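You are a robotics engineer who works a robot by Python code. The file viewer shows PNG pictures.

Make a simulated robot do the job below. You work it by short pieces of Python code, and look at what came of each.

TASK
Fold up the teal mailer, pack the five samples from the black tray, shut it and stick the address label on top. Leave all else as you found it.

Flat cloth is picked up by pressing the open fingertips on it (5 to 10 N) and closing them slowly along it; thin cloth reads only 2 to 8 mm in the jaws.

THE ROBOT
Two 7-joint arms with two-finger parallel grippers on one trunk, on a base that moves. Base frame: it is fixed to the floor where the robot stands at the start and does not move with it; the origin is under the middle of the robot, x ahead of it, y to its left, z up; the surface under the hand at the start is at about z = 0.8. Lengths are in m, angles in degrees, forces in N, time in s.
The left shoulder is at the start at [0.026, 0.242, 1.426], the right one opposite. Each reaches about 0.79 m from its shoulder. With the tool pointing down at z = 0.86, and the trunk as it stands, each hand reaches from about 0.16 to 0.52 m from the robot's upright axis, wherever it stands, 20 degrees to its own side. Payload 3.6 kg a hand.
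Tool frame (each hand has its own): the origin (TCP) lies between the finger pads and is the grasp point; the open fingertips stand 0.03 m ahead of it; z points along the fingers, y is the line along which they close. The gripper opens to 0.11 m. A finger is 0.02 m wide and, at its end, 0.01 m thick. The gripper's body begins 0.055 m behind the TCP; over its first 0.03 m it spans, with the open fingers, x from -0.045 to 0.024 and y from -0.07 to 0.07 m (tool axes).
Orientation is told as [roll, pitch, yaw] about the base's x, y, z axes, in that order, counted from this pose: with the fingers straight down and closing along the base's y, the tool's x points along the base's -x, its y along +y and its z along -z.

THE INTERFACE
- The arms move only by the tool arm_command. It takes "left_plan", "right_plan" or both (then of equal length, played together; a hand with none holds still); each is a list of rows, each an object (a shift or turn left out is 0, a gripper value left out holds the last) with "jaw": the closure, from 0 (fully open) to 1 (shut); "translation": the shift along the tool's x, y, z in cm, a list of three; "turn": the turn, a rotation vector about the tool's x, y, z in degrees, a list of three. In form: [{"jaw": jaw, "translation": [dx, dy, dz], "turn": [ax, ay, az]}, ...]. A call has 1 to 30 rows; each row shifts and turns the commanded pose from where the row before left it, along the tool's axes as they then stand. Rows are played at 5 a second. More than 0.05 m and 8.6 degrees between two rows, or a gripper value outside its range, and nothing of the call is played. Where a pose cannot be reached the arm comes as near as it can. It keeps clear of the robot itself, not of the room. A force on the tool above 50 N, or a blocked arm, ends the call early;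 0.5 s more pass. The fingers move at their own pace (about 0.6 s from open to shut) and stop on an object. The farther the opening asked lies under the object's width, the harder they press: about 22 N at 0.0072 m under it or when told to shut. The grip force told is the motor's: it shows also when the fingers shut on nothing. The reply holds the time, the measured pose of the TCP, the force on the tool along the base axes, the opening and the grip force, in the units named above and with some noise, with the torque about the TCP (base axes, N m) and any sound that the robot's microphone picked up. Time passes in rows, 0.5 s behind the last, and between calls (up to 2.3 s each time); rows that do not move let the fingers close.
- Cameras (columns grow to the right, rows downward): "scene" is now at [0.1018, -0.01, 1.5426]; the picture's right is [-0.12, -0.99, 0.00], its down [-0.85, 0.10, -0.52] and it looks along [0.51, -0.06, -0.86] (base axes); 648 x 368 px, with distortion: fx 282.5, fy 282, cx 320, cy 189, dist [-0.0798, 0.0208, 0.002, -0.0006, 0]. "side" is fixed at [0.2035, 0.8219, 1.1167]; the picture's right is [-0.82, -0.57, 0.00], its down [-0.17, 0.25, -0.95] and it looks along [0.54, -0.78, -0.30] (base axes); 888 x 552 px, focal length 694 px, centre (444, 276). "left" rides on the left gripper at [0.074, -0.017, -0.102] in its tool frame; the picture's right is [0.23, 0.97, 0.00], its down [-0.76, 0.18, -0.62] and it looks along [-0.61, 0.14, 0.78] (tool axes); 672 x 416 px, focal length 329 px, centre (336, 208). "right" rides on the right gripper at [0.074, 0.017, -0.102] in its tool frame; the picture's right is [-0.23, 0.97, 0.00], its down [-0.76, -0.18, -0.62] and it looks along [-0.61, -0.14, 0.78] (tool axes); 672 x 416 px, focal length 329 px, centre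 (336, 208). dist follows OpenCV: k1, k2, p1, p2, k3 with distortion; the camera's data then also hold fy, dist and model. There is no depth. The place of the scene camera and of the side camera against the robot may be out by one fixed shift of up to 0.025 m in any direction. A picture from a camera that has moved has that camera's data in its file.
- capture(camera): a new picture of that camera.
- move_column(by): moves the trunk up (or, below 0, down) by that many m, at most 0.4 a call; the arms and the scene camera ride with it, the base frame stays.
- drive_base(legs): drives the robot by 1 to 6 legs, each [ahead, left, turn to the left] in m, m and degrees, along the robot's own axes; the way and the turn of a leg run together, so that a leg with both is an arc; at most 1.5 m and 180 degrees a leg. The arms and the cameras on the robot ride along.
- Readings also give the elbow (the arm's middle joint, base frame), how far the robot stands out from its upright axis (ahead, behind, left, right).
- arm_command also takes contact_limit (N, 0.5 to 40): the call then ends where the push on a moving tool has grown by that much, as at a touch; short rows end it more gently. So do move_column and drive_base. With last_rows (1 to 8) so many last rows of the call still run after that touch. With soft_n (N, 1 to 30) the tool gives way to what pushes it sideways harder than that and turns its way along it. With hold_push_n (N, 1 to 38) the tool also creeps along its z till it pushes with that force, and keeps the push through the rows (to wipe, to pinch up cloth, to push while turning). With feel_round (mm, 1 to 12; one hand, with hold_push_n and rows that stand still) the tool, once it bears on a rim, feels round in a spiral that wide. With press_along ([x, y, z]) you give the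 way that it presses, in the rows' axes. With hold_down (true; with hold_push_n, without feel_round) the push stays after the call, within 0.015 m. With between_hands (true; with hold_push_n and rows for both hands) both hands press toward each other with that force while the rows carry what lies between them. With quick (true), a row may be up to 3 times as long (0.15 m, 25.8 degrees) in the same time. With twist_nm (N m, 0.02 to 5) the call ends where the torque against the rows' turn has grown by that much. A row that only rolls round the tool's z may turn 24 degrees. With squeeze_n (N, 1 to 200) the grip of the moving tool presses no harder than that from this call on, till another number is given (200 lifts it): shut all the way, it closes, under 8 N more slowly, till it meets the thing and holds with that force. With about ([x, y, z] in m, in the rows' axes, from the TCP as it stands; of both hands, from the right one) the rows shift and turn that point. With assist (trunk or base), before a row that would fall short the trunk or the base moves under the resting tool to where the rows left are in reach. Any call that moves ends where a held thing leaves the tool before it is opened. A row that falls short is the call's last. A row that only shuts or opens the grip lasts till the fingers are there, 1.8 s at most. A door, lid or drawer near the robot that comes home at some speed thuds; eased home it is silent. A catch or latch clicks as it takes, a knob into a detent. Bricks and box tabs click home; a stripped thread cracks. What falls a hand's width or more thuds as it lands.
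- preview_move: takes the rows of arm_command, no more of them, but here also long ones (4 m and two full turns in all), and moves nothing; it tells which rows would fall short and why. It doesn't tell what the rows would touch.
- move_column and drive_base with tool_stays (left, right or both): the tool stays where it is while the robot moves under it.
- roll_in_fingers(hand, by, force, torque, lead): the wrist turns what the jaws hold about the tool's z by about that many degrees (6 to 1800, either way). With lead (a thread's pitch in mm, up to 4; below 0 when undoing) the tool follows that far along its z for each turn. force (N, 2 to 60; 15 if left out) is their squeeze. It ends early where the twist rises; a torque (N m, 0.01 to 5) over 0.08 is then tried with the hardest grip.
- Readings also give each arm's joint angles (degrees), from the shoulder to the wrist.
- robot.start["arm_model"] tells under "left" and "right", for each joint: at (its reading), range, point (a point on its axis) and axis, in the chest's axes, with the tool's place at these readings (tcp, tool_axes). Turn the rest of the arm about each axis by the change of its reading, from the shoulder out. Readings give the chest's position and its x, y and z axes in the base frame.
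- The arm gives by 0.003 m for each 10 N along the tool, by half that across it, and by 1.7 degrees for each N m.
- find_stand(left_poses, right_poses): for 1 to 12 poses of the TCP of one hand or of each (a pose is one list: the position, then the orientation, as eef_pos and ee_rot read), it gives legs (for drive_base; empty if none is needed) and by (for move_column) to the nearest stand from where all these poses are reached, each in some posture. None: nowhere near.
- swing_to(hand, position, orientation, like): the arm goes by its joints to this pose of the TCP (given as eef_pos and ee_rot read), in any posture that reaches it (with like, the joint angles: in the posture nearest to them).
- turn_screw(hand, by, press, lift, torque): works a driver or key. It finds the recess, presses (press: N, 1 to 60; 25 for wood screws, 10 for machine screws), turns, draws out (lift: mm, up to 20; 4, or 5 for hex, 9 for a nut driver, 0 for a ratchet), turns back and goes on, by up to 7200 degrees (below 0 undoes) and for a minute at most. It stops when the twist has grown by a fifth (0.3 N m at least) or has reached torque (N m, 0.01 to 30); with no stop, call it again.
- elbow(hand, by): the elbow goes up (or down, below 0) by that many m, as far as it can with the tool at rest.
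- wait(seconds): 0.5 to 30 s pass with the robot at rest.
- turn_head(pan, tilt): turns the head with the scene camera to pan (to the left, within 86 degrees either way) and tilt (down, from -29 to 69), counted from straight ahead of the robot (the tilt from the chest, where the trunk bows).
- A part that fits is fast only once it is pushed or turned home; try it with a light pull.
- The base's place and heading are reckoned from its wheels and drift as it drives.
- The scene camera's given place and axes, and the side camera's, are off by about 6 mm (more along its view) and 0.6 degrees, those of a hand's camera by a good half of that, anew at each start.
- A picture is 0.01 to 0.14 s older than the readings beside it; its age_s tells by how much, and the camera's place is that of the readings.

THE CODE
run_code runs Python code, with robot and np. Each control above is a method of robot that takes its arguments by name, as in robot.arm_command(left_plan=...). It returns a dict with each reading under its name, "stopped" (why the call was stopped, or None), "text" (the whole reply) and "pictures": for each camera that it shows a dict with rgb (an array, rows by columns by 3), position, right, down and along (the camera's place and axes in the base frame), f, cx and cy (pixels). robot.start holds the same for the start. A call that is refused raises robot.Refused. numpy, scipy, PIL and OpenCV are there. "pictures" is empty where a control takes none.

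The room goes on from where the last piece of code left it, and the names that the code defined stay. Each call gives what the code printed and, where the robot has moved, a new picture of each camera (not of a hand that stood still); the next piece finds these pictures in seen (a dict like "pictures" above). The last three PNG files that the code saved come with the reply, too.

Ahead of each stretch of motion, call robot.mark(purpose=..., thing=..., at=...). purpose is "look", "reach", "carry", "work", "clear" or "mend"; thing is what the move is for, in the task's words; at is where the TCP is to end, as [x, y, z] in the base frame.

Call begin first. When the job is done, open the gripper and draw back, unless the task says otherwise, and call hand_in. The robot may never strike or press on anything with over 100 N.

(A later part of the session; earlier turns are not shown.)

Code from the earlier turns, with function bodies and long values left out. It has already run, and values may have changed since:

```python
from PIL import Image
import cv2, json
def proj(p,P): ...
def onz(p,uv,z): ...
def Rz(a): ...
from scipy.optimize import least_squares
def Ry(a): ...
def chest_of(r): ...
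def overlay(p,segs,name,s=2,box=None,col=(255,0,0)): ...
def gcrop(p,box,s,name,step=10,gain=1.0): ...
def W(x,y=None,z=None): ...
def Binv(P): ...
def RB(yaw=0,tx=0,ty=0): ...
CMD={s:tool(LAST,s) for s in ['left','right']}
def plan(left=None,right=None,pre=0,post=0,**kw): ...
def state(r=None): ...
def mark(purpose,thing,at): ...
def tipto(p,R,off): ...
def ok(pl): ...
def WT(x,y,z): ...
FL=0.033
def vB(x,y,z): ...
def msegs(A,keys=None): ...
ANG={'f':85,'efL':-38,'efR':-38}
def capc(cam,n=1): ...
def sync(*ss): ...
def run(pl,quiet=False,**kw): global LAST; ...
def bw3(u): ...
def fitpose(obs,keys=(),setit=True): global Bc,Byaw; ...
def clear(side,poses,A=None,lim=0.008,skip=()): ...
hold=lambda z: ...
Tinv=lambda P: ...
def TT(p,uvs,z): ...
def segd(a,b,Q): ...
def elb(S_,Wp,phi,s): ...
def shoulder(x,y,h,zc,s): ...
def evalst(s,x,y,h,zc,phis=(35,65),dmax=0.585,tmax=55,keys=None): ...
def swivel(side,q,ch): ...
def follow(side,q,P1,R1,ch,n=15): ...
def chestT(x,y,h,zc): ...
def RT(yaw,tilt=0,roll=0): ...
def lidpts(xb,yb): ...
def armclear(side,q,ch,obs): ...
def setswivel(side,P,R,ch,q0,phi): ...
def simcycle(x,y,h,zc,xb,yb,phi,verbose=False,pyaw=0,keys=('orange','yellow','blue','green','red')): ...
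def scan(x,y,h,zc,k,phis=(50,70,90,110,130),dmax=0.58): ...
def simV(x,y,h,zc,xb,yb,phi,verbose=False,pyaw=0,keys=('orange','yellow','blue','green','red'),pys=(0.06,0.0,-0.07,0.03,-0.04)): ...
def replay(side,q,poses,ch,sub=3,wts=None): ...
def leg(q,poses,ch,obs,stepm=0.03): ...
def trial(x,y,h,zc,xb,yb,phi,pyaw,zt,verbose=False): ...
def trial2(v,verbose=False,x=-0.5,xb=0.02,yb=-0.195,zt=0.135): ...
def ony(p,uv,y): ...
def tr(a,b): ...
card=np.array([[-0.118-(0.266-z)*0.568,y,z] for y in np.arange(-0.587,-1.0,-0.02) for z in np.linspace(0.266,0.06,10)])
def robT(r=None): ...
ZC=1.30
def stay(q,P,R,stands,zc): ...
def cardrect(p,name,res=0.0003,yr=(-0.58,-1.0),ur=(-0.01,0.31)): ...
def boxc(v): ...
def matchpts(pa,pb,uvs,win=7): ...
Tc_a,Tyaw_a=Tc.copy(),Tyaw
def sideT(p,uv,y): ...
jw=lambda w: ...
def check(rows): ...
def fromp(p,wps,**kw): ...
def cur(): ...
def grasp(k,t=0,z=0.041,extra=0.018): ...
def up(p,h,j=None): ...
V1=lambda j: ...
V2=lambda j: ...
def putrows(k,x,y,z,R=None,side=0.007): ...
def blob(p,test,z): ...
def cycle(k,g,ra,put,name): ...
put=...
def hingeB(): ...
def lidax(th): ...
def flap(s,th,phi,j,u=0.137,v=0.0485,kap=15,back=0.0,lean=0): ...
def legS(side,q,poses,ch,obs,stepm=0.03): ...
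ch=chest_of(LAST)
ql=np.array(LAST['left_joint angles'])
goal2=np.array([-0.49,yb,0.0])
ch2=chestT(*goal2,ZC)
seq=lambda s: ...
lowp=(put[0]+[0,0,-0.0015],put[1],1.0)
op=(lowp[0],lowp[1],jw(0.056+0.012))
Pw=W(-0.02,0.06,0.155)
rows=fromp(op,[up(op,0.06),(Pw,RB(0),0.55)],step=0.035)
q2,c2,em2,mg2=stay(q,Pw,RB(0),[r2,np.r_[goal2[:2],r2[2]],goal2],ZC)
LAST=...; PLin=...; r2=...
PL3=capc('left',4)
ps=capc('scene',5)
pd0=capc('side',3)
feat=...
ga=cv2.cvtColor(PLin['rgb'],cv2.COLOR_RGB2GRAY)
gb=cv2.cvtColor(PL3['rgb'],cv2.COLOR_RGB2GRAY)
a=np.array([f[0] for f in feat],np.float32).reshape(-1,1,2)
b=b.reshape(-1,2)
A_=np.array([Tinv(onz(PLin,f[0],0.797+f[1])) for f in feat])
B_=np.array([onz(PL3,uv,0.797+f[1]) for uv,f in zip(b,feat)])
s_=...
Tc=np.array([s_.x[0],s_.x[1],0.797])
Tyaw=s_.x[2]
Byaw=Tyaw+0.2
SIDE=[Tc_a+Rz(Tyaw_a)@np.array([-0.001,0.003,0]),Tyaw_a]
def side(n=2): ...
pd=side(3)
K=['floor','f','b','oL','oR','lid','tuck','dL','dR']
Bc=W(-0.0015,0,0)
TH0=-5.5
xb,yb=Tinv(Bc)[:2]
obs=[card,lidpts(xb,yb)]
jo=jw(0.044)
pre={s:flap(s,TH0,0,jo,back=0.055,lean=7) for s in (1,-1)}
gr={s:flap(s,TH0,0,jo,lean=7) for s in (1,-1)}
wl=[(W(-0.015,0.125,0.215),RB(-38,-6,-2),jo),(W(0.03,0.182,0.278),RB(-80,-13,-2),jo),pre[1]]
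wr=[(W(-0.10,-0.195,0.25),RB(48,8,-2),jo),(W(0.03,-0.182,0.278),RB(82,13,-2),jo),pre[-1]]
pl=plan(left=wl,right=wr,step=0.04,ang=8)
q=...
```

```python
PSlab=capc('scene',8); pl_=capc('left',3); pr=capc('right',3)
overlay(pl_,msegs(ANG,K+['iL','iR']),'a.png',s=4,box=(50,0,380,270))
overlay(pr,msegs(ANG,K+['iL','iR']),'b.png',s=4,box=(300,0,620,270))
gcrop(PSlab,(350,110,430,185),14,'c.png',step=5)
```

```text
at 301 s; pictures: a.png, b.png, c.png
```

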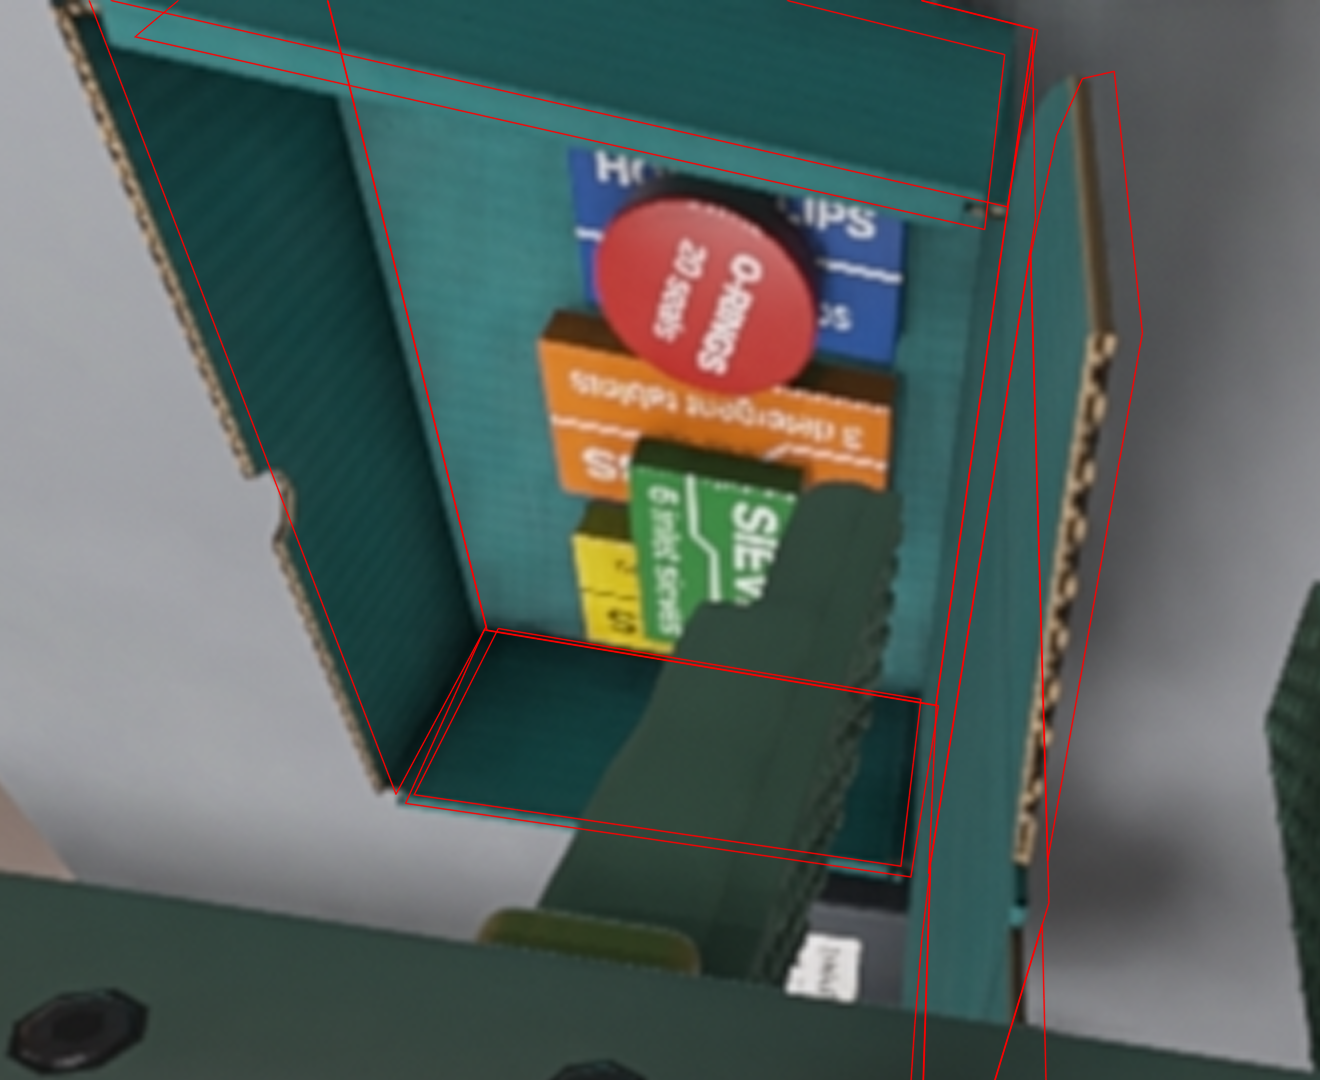

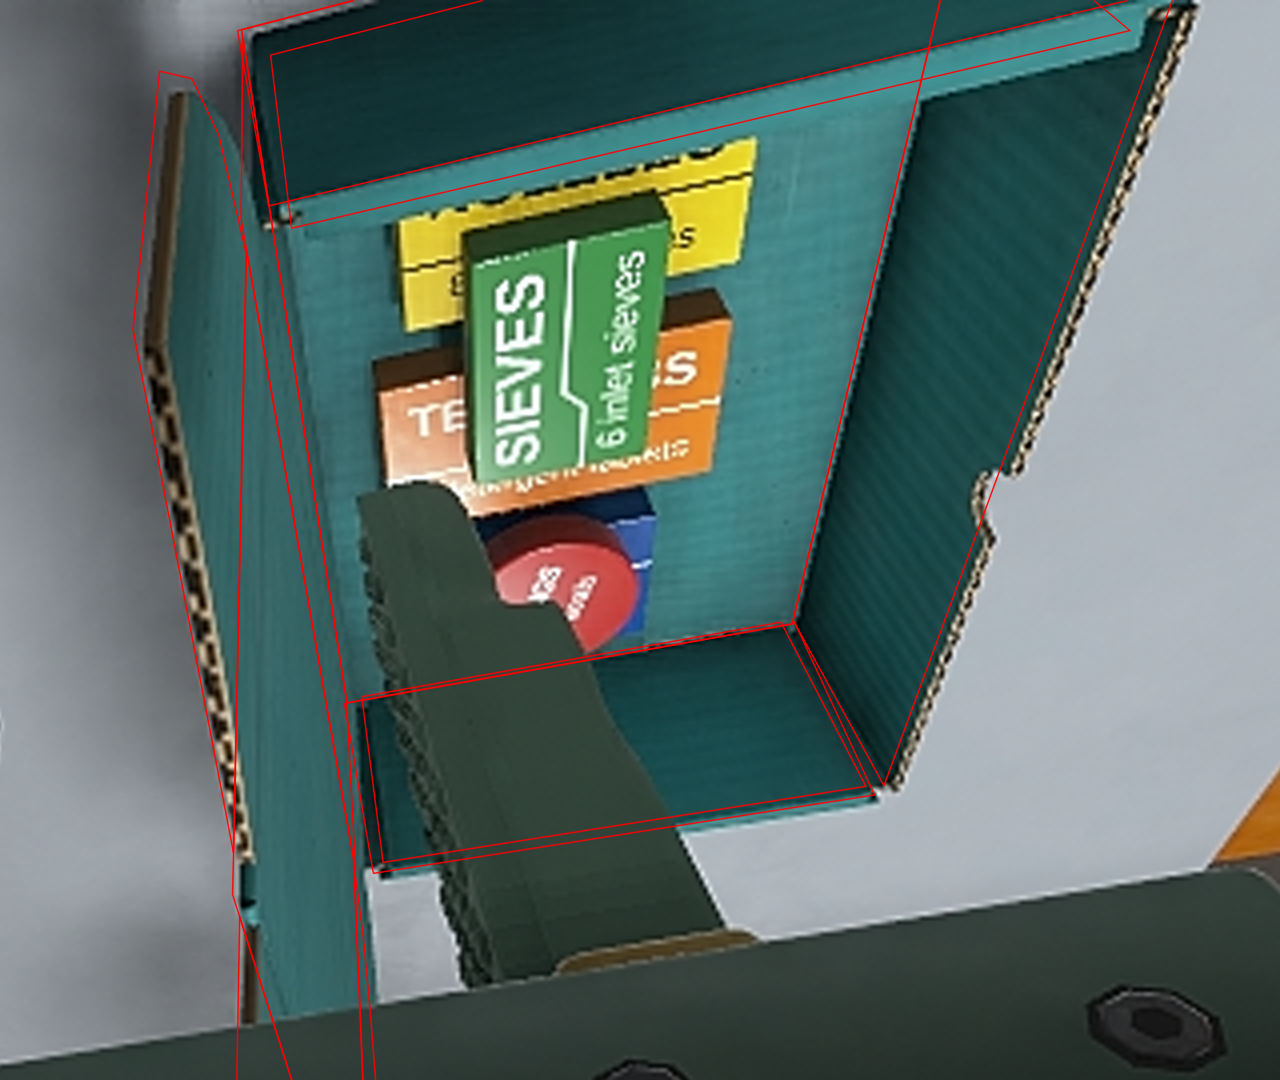

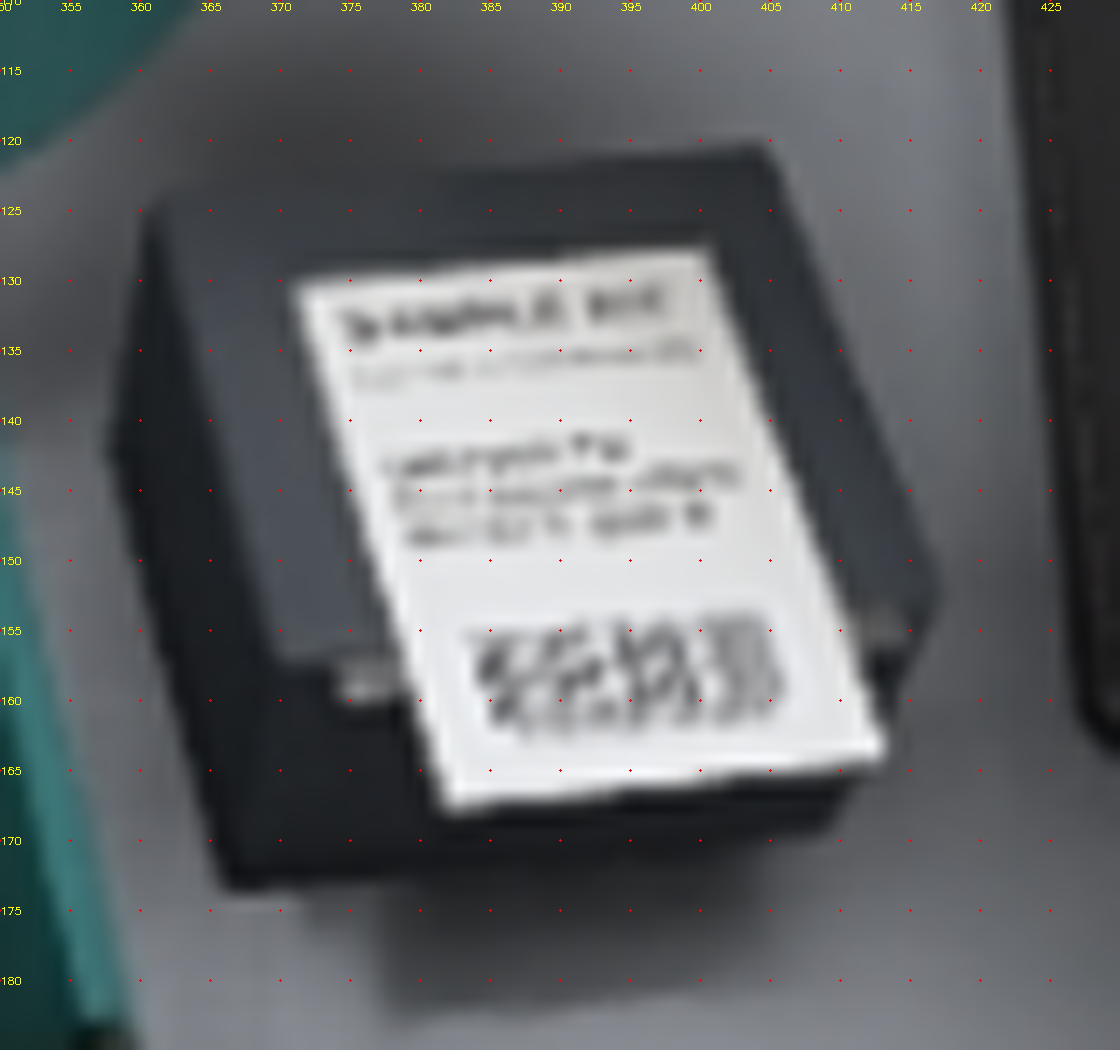

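```python
ANG.update(b=85.7,f=85.3,lid=0); TH0=-4.5
sync()
pl={}
for sd_,s in (('left',1),('right',-1)):
    rows=[flap(s,TH0,0,jo,back=b_,lean=l_) for b_,l_ in [(0.043,7),(0.022,7),(0.006,6.5)]]+[flap(s,-3.5,1,jo,lean=5),flap(s,-1.5,4,jw(0.02),lean=2),flap(s,0,7,jw(0.006),lean=0),flap(s,0,7,1.0)]
    pl[sd_]=rows
pl2={sd_:[flap(s,0,p,1.0) for p in [10,17,25,33,41,49,57,65,73,81,88,92,94]] for sd_,s in (('left',1),('right',-1))}
if ok({k:pl[k]+pl2[k] for k in pl}):
    mark('reach','teal mailer: both dust flaps',pl['right'][-1][0]); r=run(pl,squeeze_n=14)
    if not r['stopped'] and all(0.0015<r[s+'_grip_width']<0.005 for s in ('left','right')):
        mark('work','teal mailer: fold the dust flaps in',pl2['right'][-1][0]); r=run(pl2)
```

```text
20 rows: every row is in reach
t 303.9 stopped: None chest [0.1233, -0.1127, 1.3012]
 left  B=[ 85.7 168.2 220.4] rpy=[ -0.2 -15.  -82.9] F=[ 0.3 -0.1 -0.2] M=[-0.02  0.04 -0.04] w=0.0023 g=13.9 err=[1.  1.6 0.3] q=[  59   11  -27   58   86 -124  -19]
 right B=[  82.3 -167.3  219.3] rpy=[  0.1 -14.9  83.1] F=[-0.3  0.1  0. ] M=[-0.02  0.1   0.09] w=0.0026 g=13.6 err=[-2.4 -0.7 -0.8] q=[  70   22  -60   58  105 -104  -22]
  > left joints allow a turn about the tool's z of: [150.0, -190.0]
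  > right joints allow a turn about the tool's z of: [200.0, -150.0]
t 306.9 stopped: None chest [0.1242, -0.113, 1.3012]
 left  B=[ 42.3 116.5 219.4] rpy=[ -0.2 -14.8   3.9] F=[-0.3 -4.3  1. ] M=[-0.11  0.05 -0.3 ] w=0.0029 g=14.2 err=[ 0.1  1.4 -0.7] q=[  46    4  -30   84   67 -136   85]
 right B=[  41.  -115.1  219.8] rpy=[  0.1 -15.   -3.9] F=[ 1.4  3.3 -0.1] M=[0.04 0.1  0.32] w=0.0029 g=13.9 err=[-1.2 -0.  -0.3] q=[  70   23  -72   84   88 -106   93]
  > left joints allow a turn about the tool's z of: [260.0, -110.0]
  > right joints allow a turn about the tool's z of: [80.0, -260.0]
at 307 s; pictures: scene, right, left, side
```

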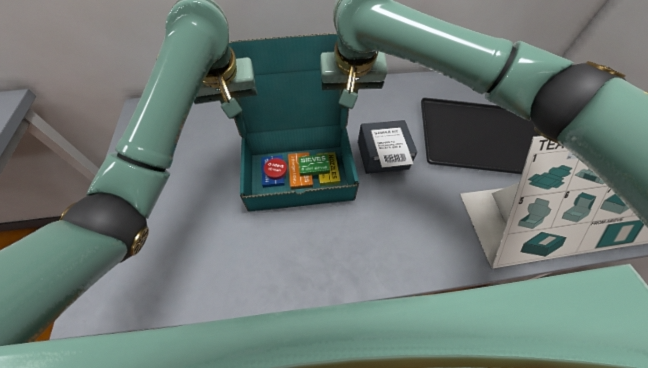

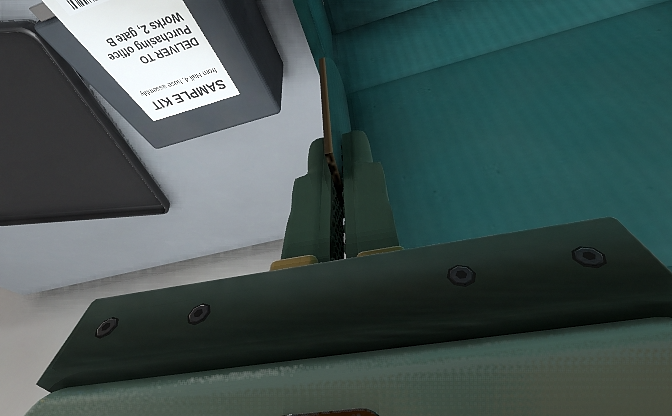

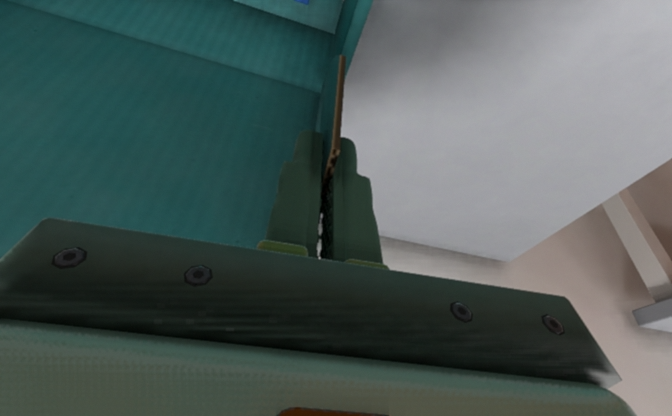

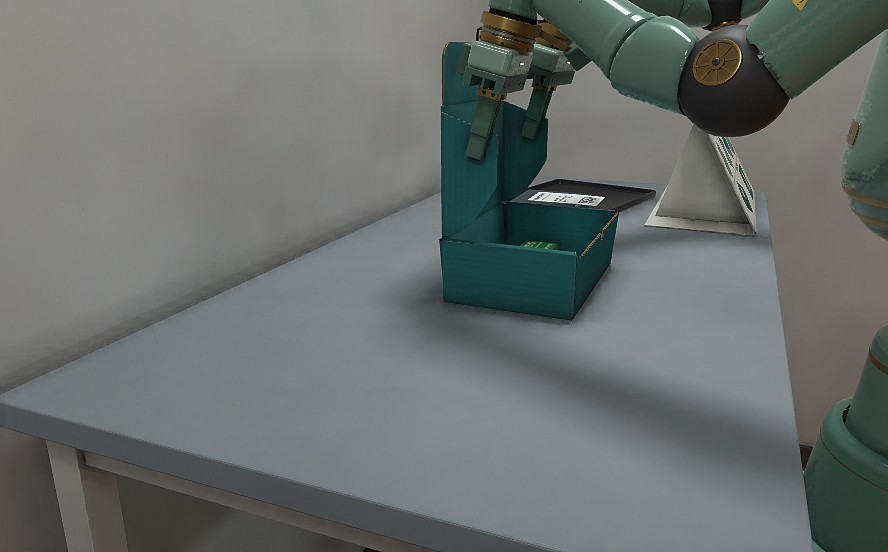

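```python
ps=capc('scene',4); pd=side(3); PRlab=capc('right',4); pl_=capc('left',2)
def shiftfit(pairs):
    "pairs: (old picture, new picture, point in B); moves the box frame by what the pictures show"
    global Bc,Byaw
    out=[]
    for pa,pb,q in pairs:
        uv=proj(pa,W(*q))[0]; ga=cv2.cvtColor(pa['rgb'],cv2.COLOR_RGB2GRAY); gb=cv2.cvtColor(pb['rgb'],cv2.COLOR_RGB2GRAY)
        b,st,er=cv2.calcOpticalFlowPyrLK(ga,gb,np.float32([[uv]]),None,winSize=(13,13),maxLevel=2); out.append((pb,q,b[0,0])); print(np.round(b[0,0]-uv,1),end=' ')
    fitpose(out)
shiftfit([(pd0_,pd,q) for pd0_ in [dict(pd,rgb=pd0['rgb'])] for q in [(0.0855,0.129,0),(-0.0855,0.129,0),(-0.0855,-0.129,0)]]+[(PSlab,ps,q) for q in [(-0.0855,0.129,0),(-0.0855,-0.129,0),(-0.09,0,0.08)]])
ANG.update(dL=94,dR=94,lid=4)
overlay(pd,msegs(ANG,K),'b.png',s=4,box=(400,30,640,330))
overlay(ps,msegs(ANG,K),'a.png',s=6,box=(200,20,430,225))
```

```text
[397.2 254.6] [-5.7 -0.7] [  2. -28.] [-0.9 -2.2] [-0.6 -1.6] [-1.1 -1.3] pose [  0.4198   0.1122 111.1633] shift [-0.1473  0.1624] {} [ -81.2 -172.2  162.3    0.7  -93.7   69.3   35.2   72.9  -93.6  -16.   -32.4   22.8]
at 307 s; pictures: b.png, a.png
```

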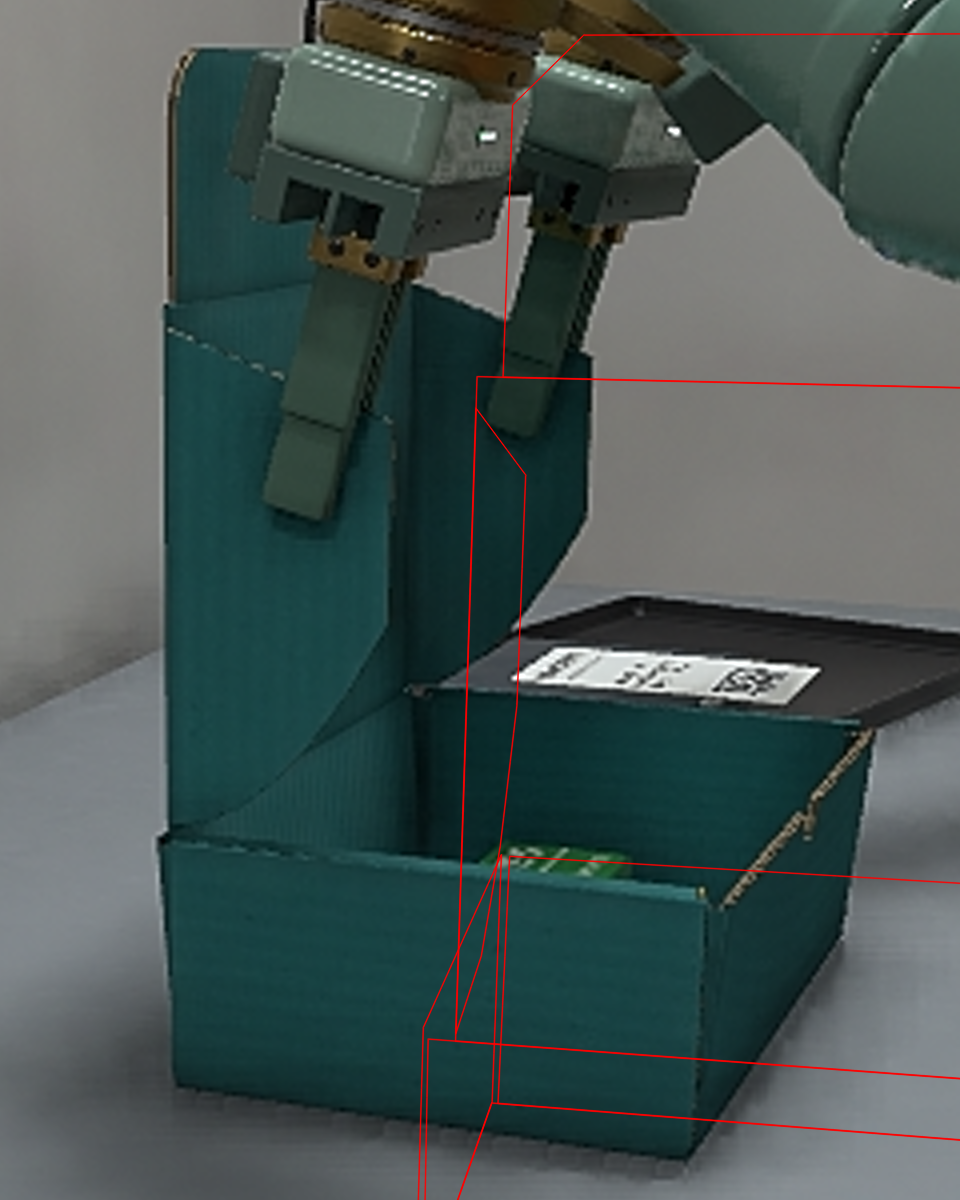

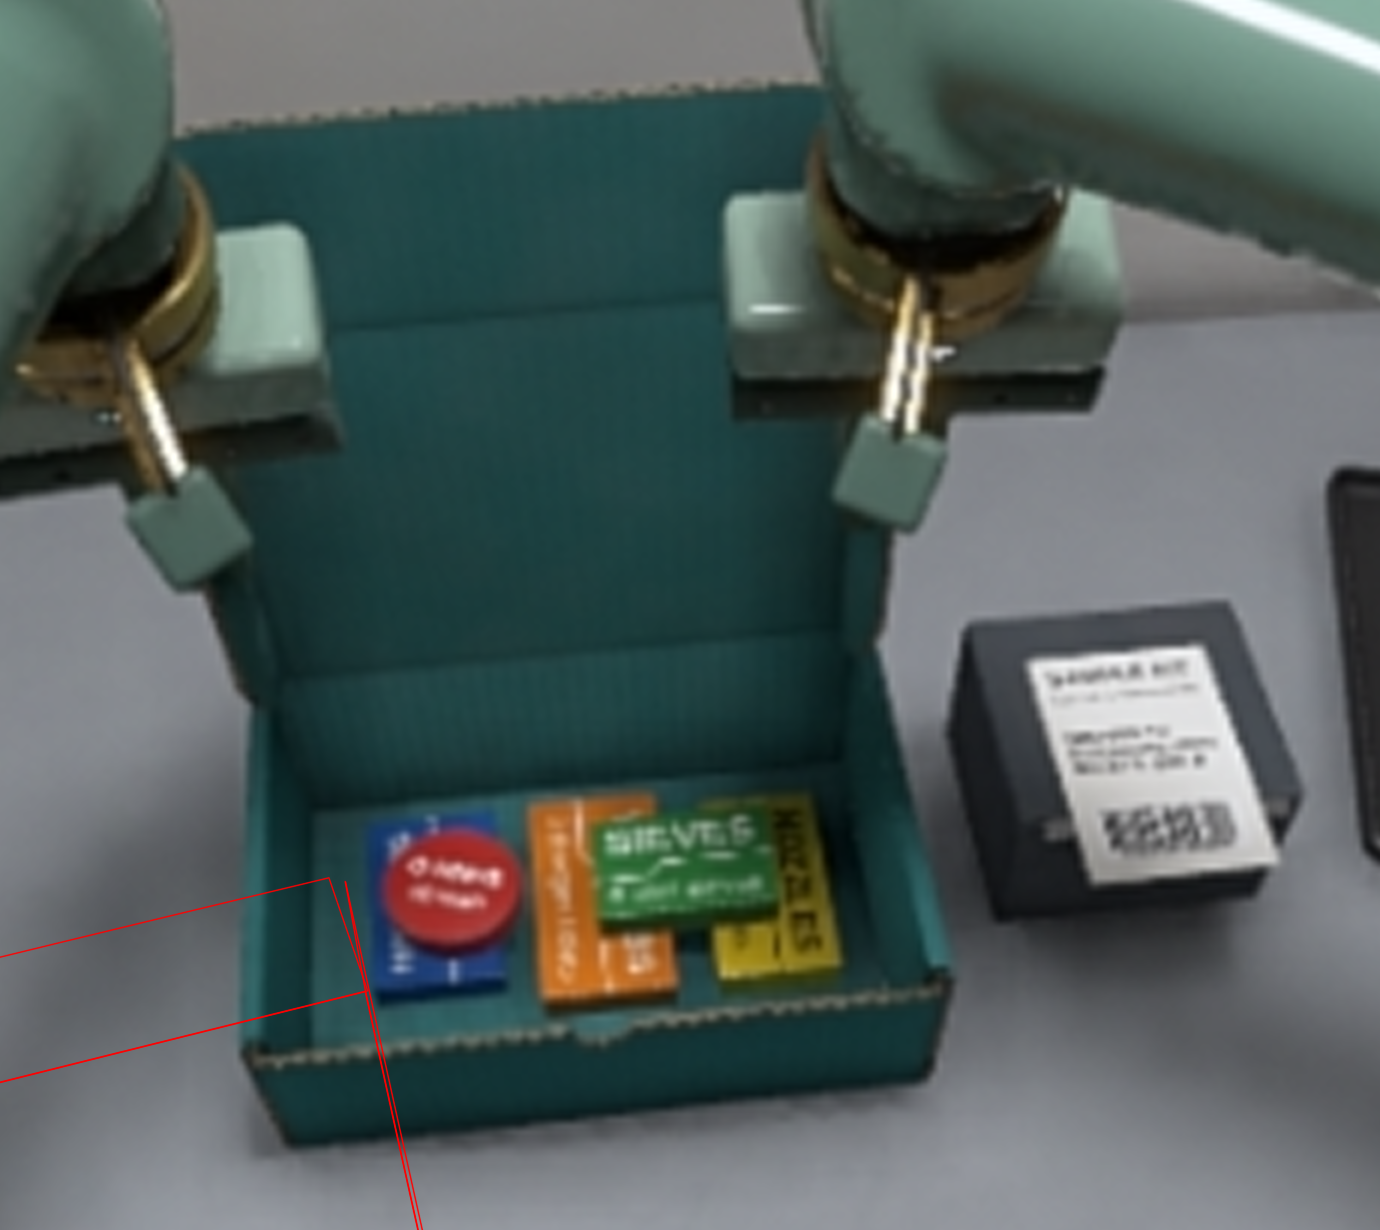

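```python
Byaw=Tyaw+0.2; Bc=WT(0.022,-0.193,0); Bc=W(-0.0015,0,0); Bfold=(Bc.copy(),Byaw)
sp=lambda x,y:(400+(x+0.5)/4-0.5,30+(y+0.5)/4-0.5); sc_=lambda x,y:(200+(x+0.5)/6-0.5,20+(y+0.5)/6-0.5)
ob=[(pd,(0.0855,0.129,0),sp(176,1085)),(pd,(-0.0857,0.129,0),sp(690,1158)),(pd,('lid',2),sp(165,305)),(pd,('b',2),sp(163,840)),(pd,('f',2),sp(724,906)),(pd,('f',1),sp(869,731)),
    (ps,(-0.0857,0.129,0),sc_(290,1145)),(ps,(-0.0857,-0.129,0),sc_(928,1079)),(ps,('f',2),sc_(250,1060)),(ps,('f',1),sc_(944,988))]
fitpose(ob,('b','lid','f')); print(hingeB(),90-ANG['b'],ANG['lid']-(90-ANG['b']))
overlay(pd,msegs(ANG,K),'b.png',s=4,box=(400,30,640,330))
state()
```

```text
pose [ 0.6036 -0.0173 11.1666] shift [ 0.006  -0.0021] {'b': np.float64(86.5), 'lid': np.float64(2.8), 'f': np.float64(85.9)} [-1.4  1.8 -0.2  2.6 -0.   1.   0.   0.7 -0.3  0.4  0.1  0.3  1.4  0.6  0.9  1.   1.4 -0.4  1.   0.3]
[0.0895 0.     0.0831] 3.502193296666178 -0.7381050648470637
t 306.9 stopped: None chest [0.1242, -0.113, 1.3012]
 left  B=[ 35.  119.1 219.4] rpy=[ -0.2 -14.8   4.5] F=[-0.2 -4.3  1. ] M=[-0.11  0.05 -0.3 ] w=0.0029 g=14.2 err=[ 0.1  1.4 -0.7] q=[  46    4  -30   84   67 -136   85]
 right B=[  36.4 -112.6  219.8] rpy=[  0.1 -15.   -3.3] F=[ 1.4  3.3 -0.1] M=[0.04 0.1  0.32] w=0.0029 g=13.9 err=[-1.2 -0.  -0.3] q=[  70   23  -72   84   88 -106   93]
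  > left joints allow a turn about the tool's z of: [260.0, -110.0]
  > right joints allow a turn about the tool's z of: [80.0, -260.0]
at 307 s; pictures: b.png
```

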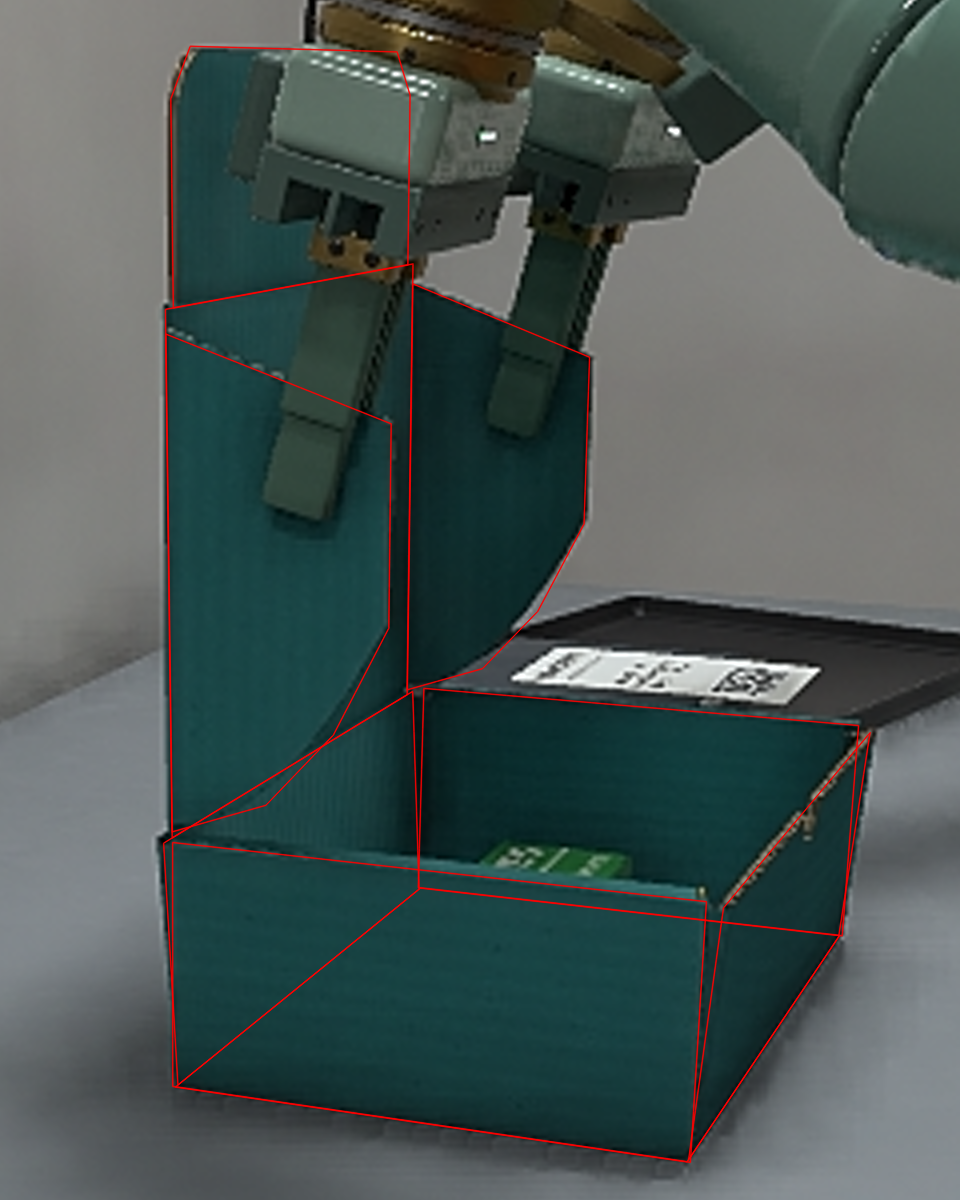

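```python
Byaw=11.45; Bc=W(0,0.003,0)
def about(p,dth):
    H=W(*hingeB()); M=Rz(Byaw)@Ry(-dth)@Rz(-Byaw); return (H+M@(p[0]-H),M@p[1],p[2])
st0={s:(CMD[s][0],CMD[s][1],1.0) for s in ('left','right')}
pl={s:[about(st0[s],a) for a in (2.5,8,15,22,29,36,43,49,54,56)] for s in st0}
for s in st0:
    q,c,em,mg,rate=legS(s,np.array(LAST[s+'_joint angles']),pl[s],chest_of(LAST),[card]); print(s,np.round(q),np.round(c*1000),round(em,4),mg,int(rate))
if ok(pl):
    mark('work','teal mailer: swing the lid down, flaps inside',pl['right'][-1][0]); r=run(pl)
```

```text
left [ 18.  26. -62. 103. -25. -73. 108.] [433.] 0.0002 (27, 2) 7
right [ 43.  31. -94. 103.  -6. -93. 134.] [52.] 0.0002 (32, 4) 6
10 rows: every row is in reach
t 309.5 stopped: None chest [0.1228, -0.1126, 1.302]
 left  B=[-53.  115.3 115.4] rpy=[-10.6 -71.1  11.9] F=[ 0.4 -2.8  1.9] M=[ 0.19 -0.25 -0.2 ] w=0.0025 g=13.5 err=[1.3 0.8 0.5] q=[ 18  26 -61 102 -27 -72 108]
 right B=[ -53.5 -113.5  116. ] rpy=[  8.9 -71.3 -10.5] F=[1.7 3.3 0.5] M=[-0.19 -0.13  0.13] w=0.0023 g=13.5 err=[-0.1  2.2 -0.3] q=[ 42  30 -93 102  -8 -92 134]
  > left joints allow a turn about the tool's z of: [360.0, -110.0]
  > right joints allow a turn about the tool's z of: [110.0, -360.0]
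at 309 s; pictures: scene, right, left, side
```

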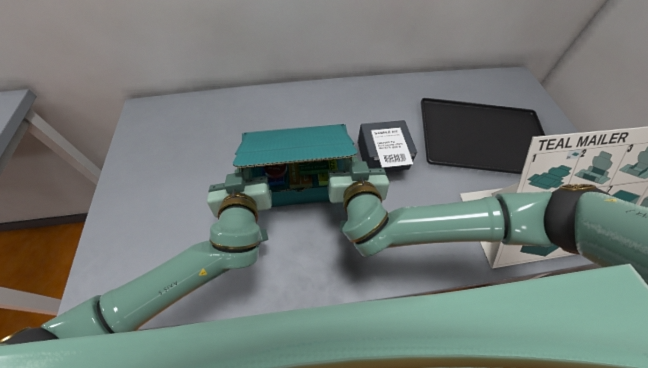

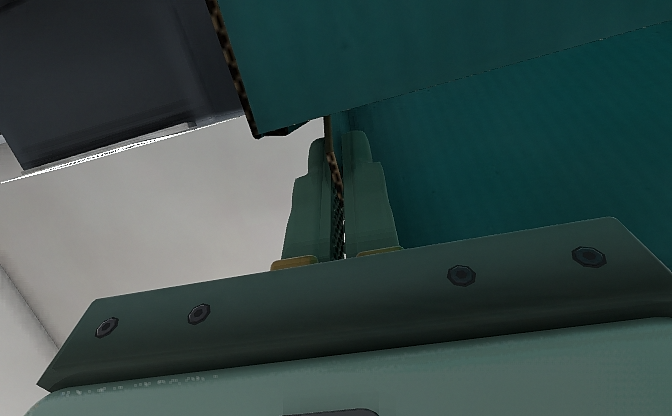

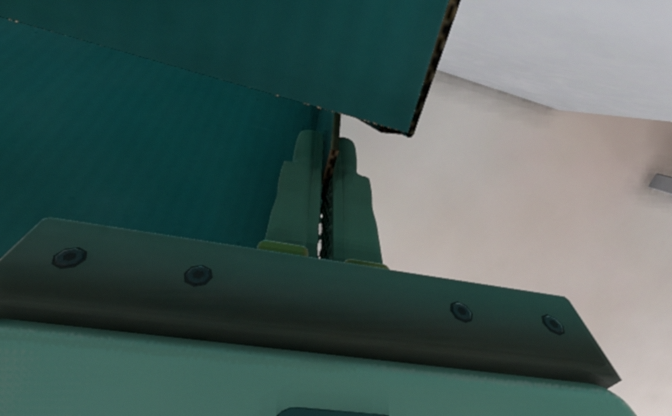

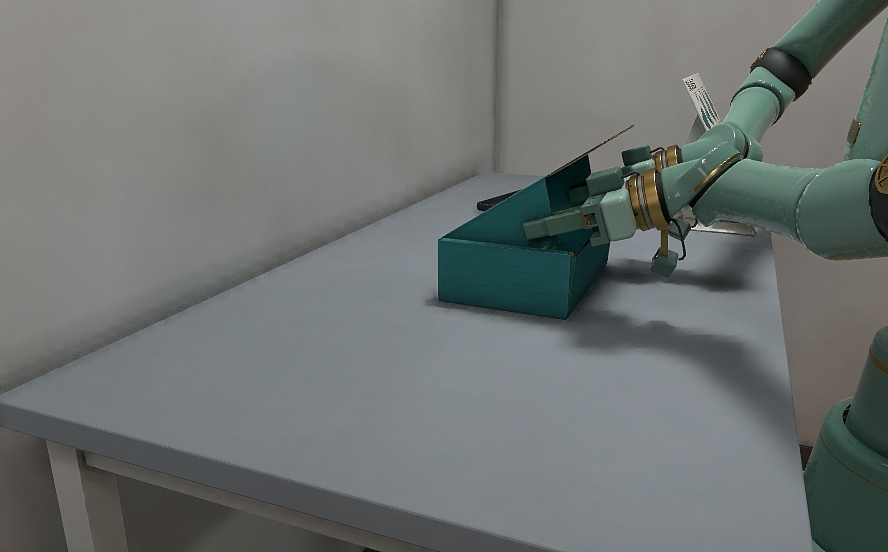

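```python
pd=side(3); ps=capc('scene',3); PRlab2=capc('right',4)
gcrop(pd,(420,110,660,330),5,'b.png',step=20,gain=1.5)
ANG['lid']=56+3.5-0.7
overlay(ps,msegs(ANG,K),'a.png',s=6,box=(200,110,430,225))
```

```text
at 309 s; pictures: b.png, a.png
```

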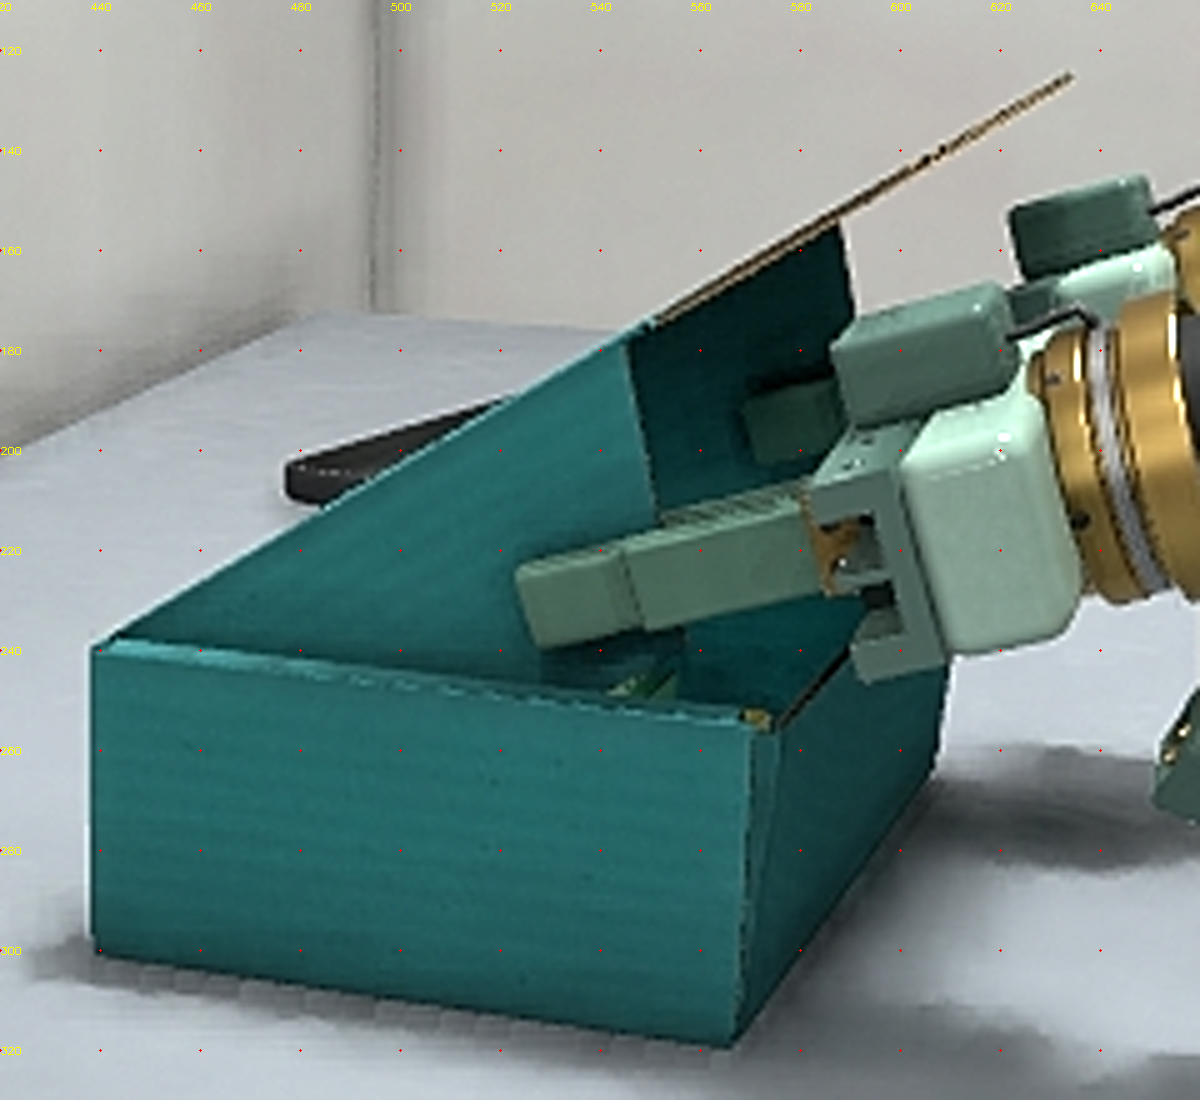

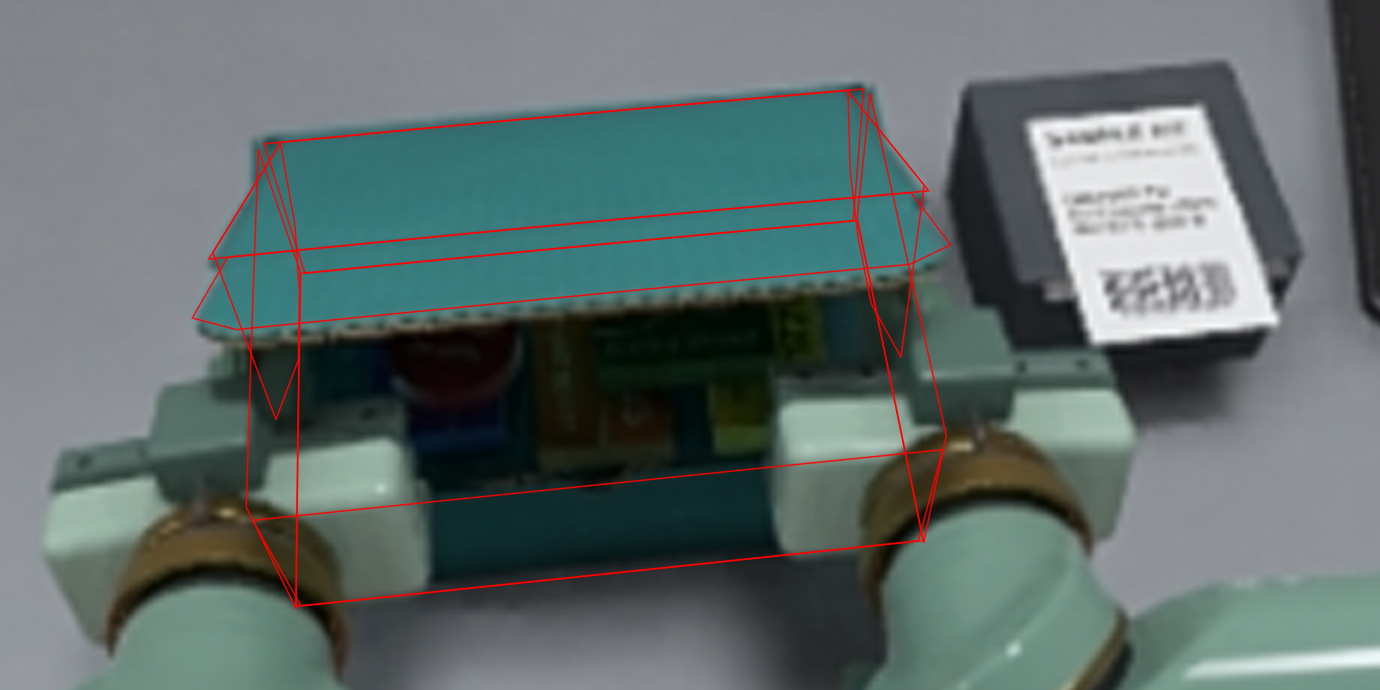

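```python
sc2=lambda x,y:(200+(x+0.5)/6-0.5,110+(y+0.5)/6-0.5)
ob=[(pd,(0.0855,0.129,0),(438,300)),(pd,(-0.0857,0.129,0),(566,319)),(pd,('lid',2),(549,174.7)),(pd,('tuck',2),(633.7,124.5)),(pd,('f',2),(575,254.5)),(pd,(-0.0857,-0.129,0),(606.5,263)),
    (ps,('tuck',3),sc2(235,338)),(ps,('tuck',2),sc2(905,273)),(ps,('b',2),sc2(264,140)),(ps,('b',1),sc2(865,86))]
fitpose(ob,('b','lid','f')); TH=ANG['lid']-(90-ANG['b']); print(hingeB(),TH); state()
def backed(p,d,j): return (p[0]-d*p[1][:,2],p[1],j)
def tuckpt(th,psi,rho):
    uh,nh=lidax(th); t=np.radians(th+psi); d=np.array([-np.sin(t),0,np.cos(t)]); n=np.array([np.cos(t),0,np.sin(t)])
    return hingeB()+0.1653*uh+rho*d+0.0014*n
def lidpt(th,u):
    uh,nh=lidax(th); return hingeB()+u*uh-0.0014*nh
YT=0.02
def vpose(p,tau,w,finger=-1,oy=0.0):
    "fingertip (front -1 / rear +1), oy from its pad, at p"
    R=RB(90,0,-tau); return (tipto(W(p[0],YT,p[2]),R,[0,-finger*(w/2+oy),FL]),R,jw(w))
print(np.round(Rz(-Byaw)@RB(90,0,-45),2))
cL=(*CMD['left'],1.0); cR=(*CMD['right'],1.0); j1=jw(0.016)
Rh=RB(-90,-15,0); holdL=lambda z:(tipto(W(-0.012,0.133,z),Rh,[0,0,FL]),Rh,jw(0.07))
wl=[backed(cL,0.004,j1),backed(cL,0.05,j1),(W(-0.10,0.19,0.15),RB(-35,-12,-48),jw(0.05)),(holdL(0.13)[0]+vB(-0.015,0.02,0),RB(-85,-17,-5),jw(0.07)),holdL(0.105)]
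pre=vpose(tuckpt(TH-12,0,0.055)+[0,0,0.02],35,0.05,oy=0.01)
wr=[backed(cR,0.004,j1),backed(cR,0.05,j1),(W(-0.125,-0.19,0.15),RB(35,0,-62),j1),(W(-0.11,-0.16,0.30),RB(75,0,-45),jw(0.04)),pre]
pl=plan(left=wl,right=wr,step=0.04,ang=8,smooth=0.02)
for s in pl:
    q,c,em,mg,rate=legS(s,np.array(LAST[s+'_joint angles']),pl[s],chest_of(LAST),[card]); print(s,np.round(q),np.round(c*1000),round(em,4),mg,int(rate))
    for A in (ANG,dict(ANG,lid=ANG['lid']-15)): clear(s,pl[s][3:],A,lim=0.008); print('--')
ok(pl)
```

```text
pose [ 0.6096 -0.0148 11.1287] shift [ 0.0064 -0.0018] {'b': np.float64(89.3), 'lid': np.float64(57.1), 'f': np.float64(85.9)} [-0.7  2.3  0.4  2.3 -0.5  0.6  0.8 -0.8 -0.3  1.7 -0.5  1.   1.3 -0.3  1.3  0.1  0.9 -0.5  0.5 -0.2]
[0.0855 0.     0.0833] 56.446158685629115
t 309.5 stopped: None chest [0.1228, -0.1126, 1.302]
 left  B=[-60.  116.7 115.4] rpy=[-10.6 -71.1  12.3] F=[ 0.5 -2.8  1.9] M=[ 0.19 -0.25 -0.2 ] w=0.0025 g=13.5 err=[1.3 0.8 0.5] q=[ 18  26 -61 102 -27 -72 108]
 right B=[ -59.2 -112.1  116. ] rpy=[  8.9 -71.3 -10.2] F=[1.7 3.3 0.5] M=[-0.19 -0.13  0.13] w=0.0023 g=13.5 err=[-0.1  2.2 -0.3] q=[ 42  30 -93 102  -8 -92 134]
  > left joints allow a turn about the tool's z of: [360.0, -110.0]
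  > right joints allow a turn about the tool's z of: [110.0, -360.0]
[[-0.   -0.71  0.71]
 [-1.    0.   -0.  ]
 [-0.   -0.71 -0.71]]
left [ 70.  31. -87.  78. 105. -79. -23.] [429.] 0.0002 (19, 4) 5
14 [-12. 133. 105.] f+/lid 6, f+/dL 4, f-/dL 7
--
13 [-16. 140. 114.] body/tuck 8
14 [-12. 133. 105.] f+/dL 5, body/lid 1, body/tuck 1, body/dL 5
--
right [  87.   10.  -90.  106.   87. -115.   43.] [69.] 0.0002 (2, 4) 6
--
11 [-60. -61. 279.] f+/tuck 3
12 [-50. -23. 280.] f+/tuck -1
13 [-43.   7. 281.] f+/tuck -1
14 [-39.  20. 282.] f+/tuck 2
--
18 rows: every row is in reach
at 309 s; pictures: scene, side
```

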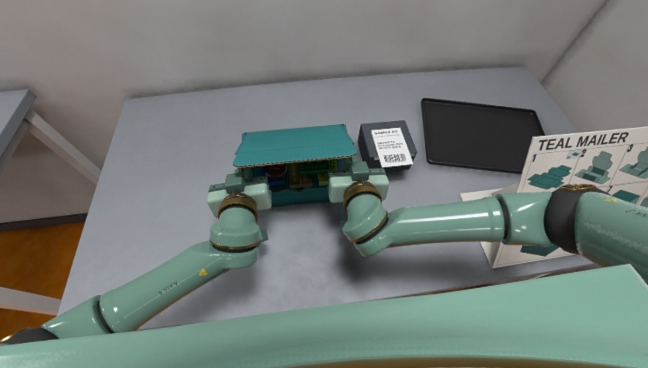

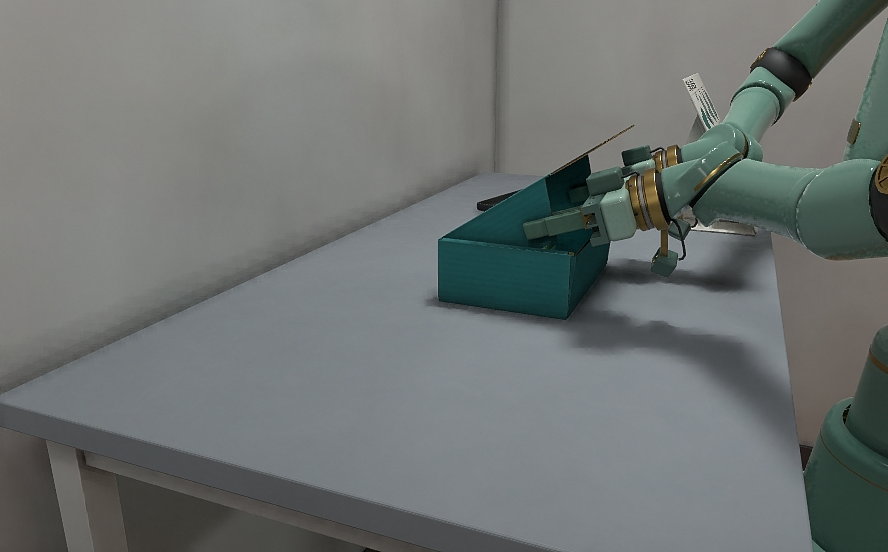

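```python
Bc=W(0,0.002,0)
wl=[backed(cL,0.004,j1),backed(cL,0.05,j1),(W(-0.10,0.195,0.15),RB(-35,-12,-48),jw(0.05)),(holdL(0.125)[0]+vB(-0.015,0.028,0),RB(-85,-18,-5),jw(0.07))]
wr=[backed(cR,0.004,j1),backed(cR,0.05,j1),(W(-0.125,-0.19,0.15),RB(35,0,-62),j1),(W(-0.10,-0.165,0.29),RB(78,0,-42),jw(0.04))]
pl=plan(left=wl,right=wr,step=0.04,ang=8,smooth=0.02)
for s,c_ in (('left',cL),('right',cR)): pl[s]=[(c_[0],c_[1],j1)]+pl[s]; pl[s]=[(p[0],p[1],min(p[2],j1)) for p in pl[s]]
for s in pl:
    for A in (ANG,dict(ANG,lid=ANG['lid']-25)): clear(s,pl[s][4:],A,lim=0.008); print('--')
    print([np.round(Binv(p[0])*1000).astype(int).tolist() for p in pl[s][:6]])
if ok(pl):
    mark('reach','teal mailer: tuck flap, and left wall to steady the box',wr[-1][0]); r=run(pl)
```

```text
--
--
[[-61, 114, 115], [-68, 114, 117], [-104, 114, 130], [-107, 127, 135], [-106, 141, 138], [-104, 155, 141]]
--
--
[[-59, -116, 116], [-64, -116, 118], [-95, -116, 129], [-109, -126, 135], [-112, -138, 138], [-115, -151, 141]]
17 rows: every row is in reach
t 314.1 stopped: None chest [0.1228, -0.1137, 1.302]
 left  B=[-26.  169.8 157.7] rpy=[  3.8 -18.4 -86.3] F=[0.1 0.7 0.5] M=[ 0.    0.01 -0.01] w=0.0695 g=0.0 err=[1.  0.2 0.8] q=[ 70  41 -86  90 101 -72 -19]
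 right B=[-102.9 -166.   287.8] rpy=[-41.9  -7.8  81.1] F=[-0.6  0.8  0.1] M=[ 0.01  0.01 -0.01] w=0.0427 g=0.1 err=[-2.9 -1.  -2.2] q=[  83   47  -97  138   66 -108   51]
  > left joints allow a turn about the tool's z of: [150.0, -190.0]
  > right joints allow a turn about the tool's z of: [190.0, -250.0]
at 314 s; pictures: scene, right, left, side
```

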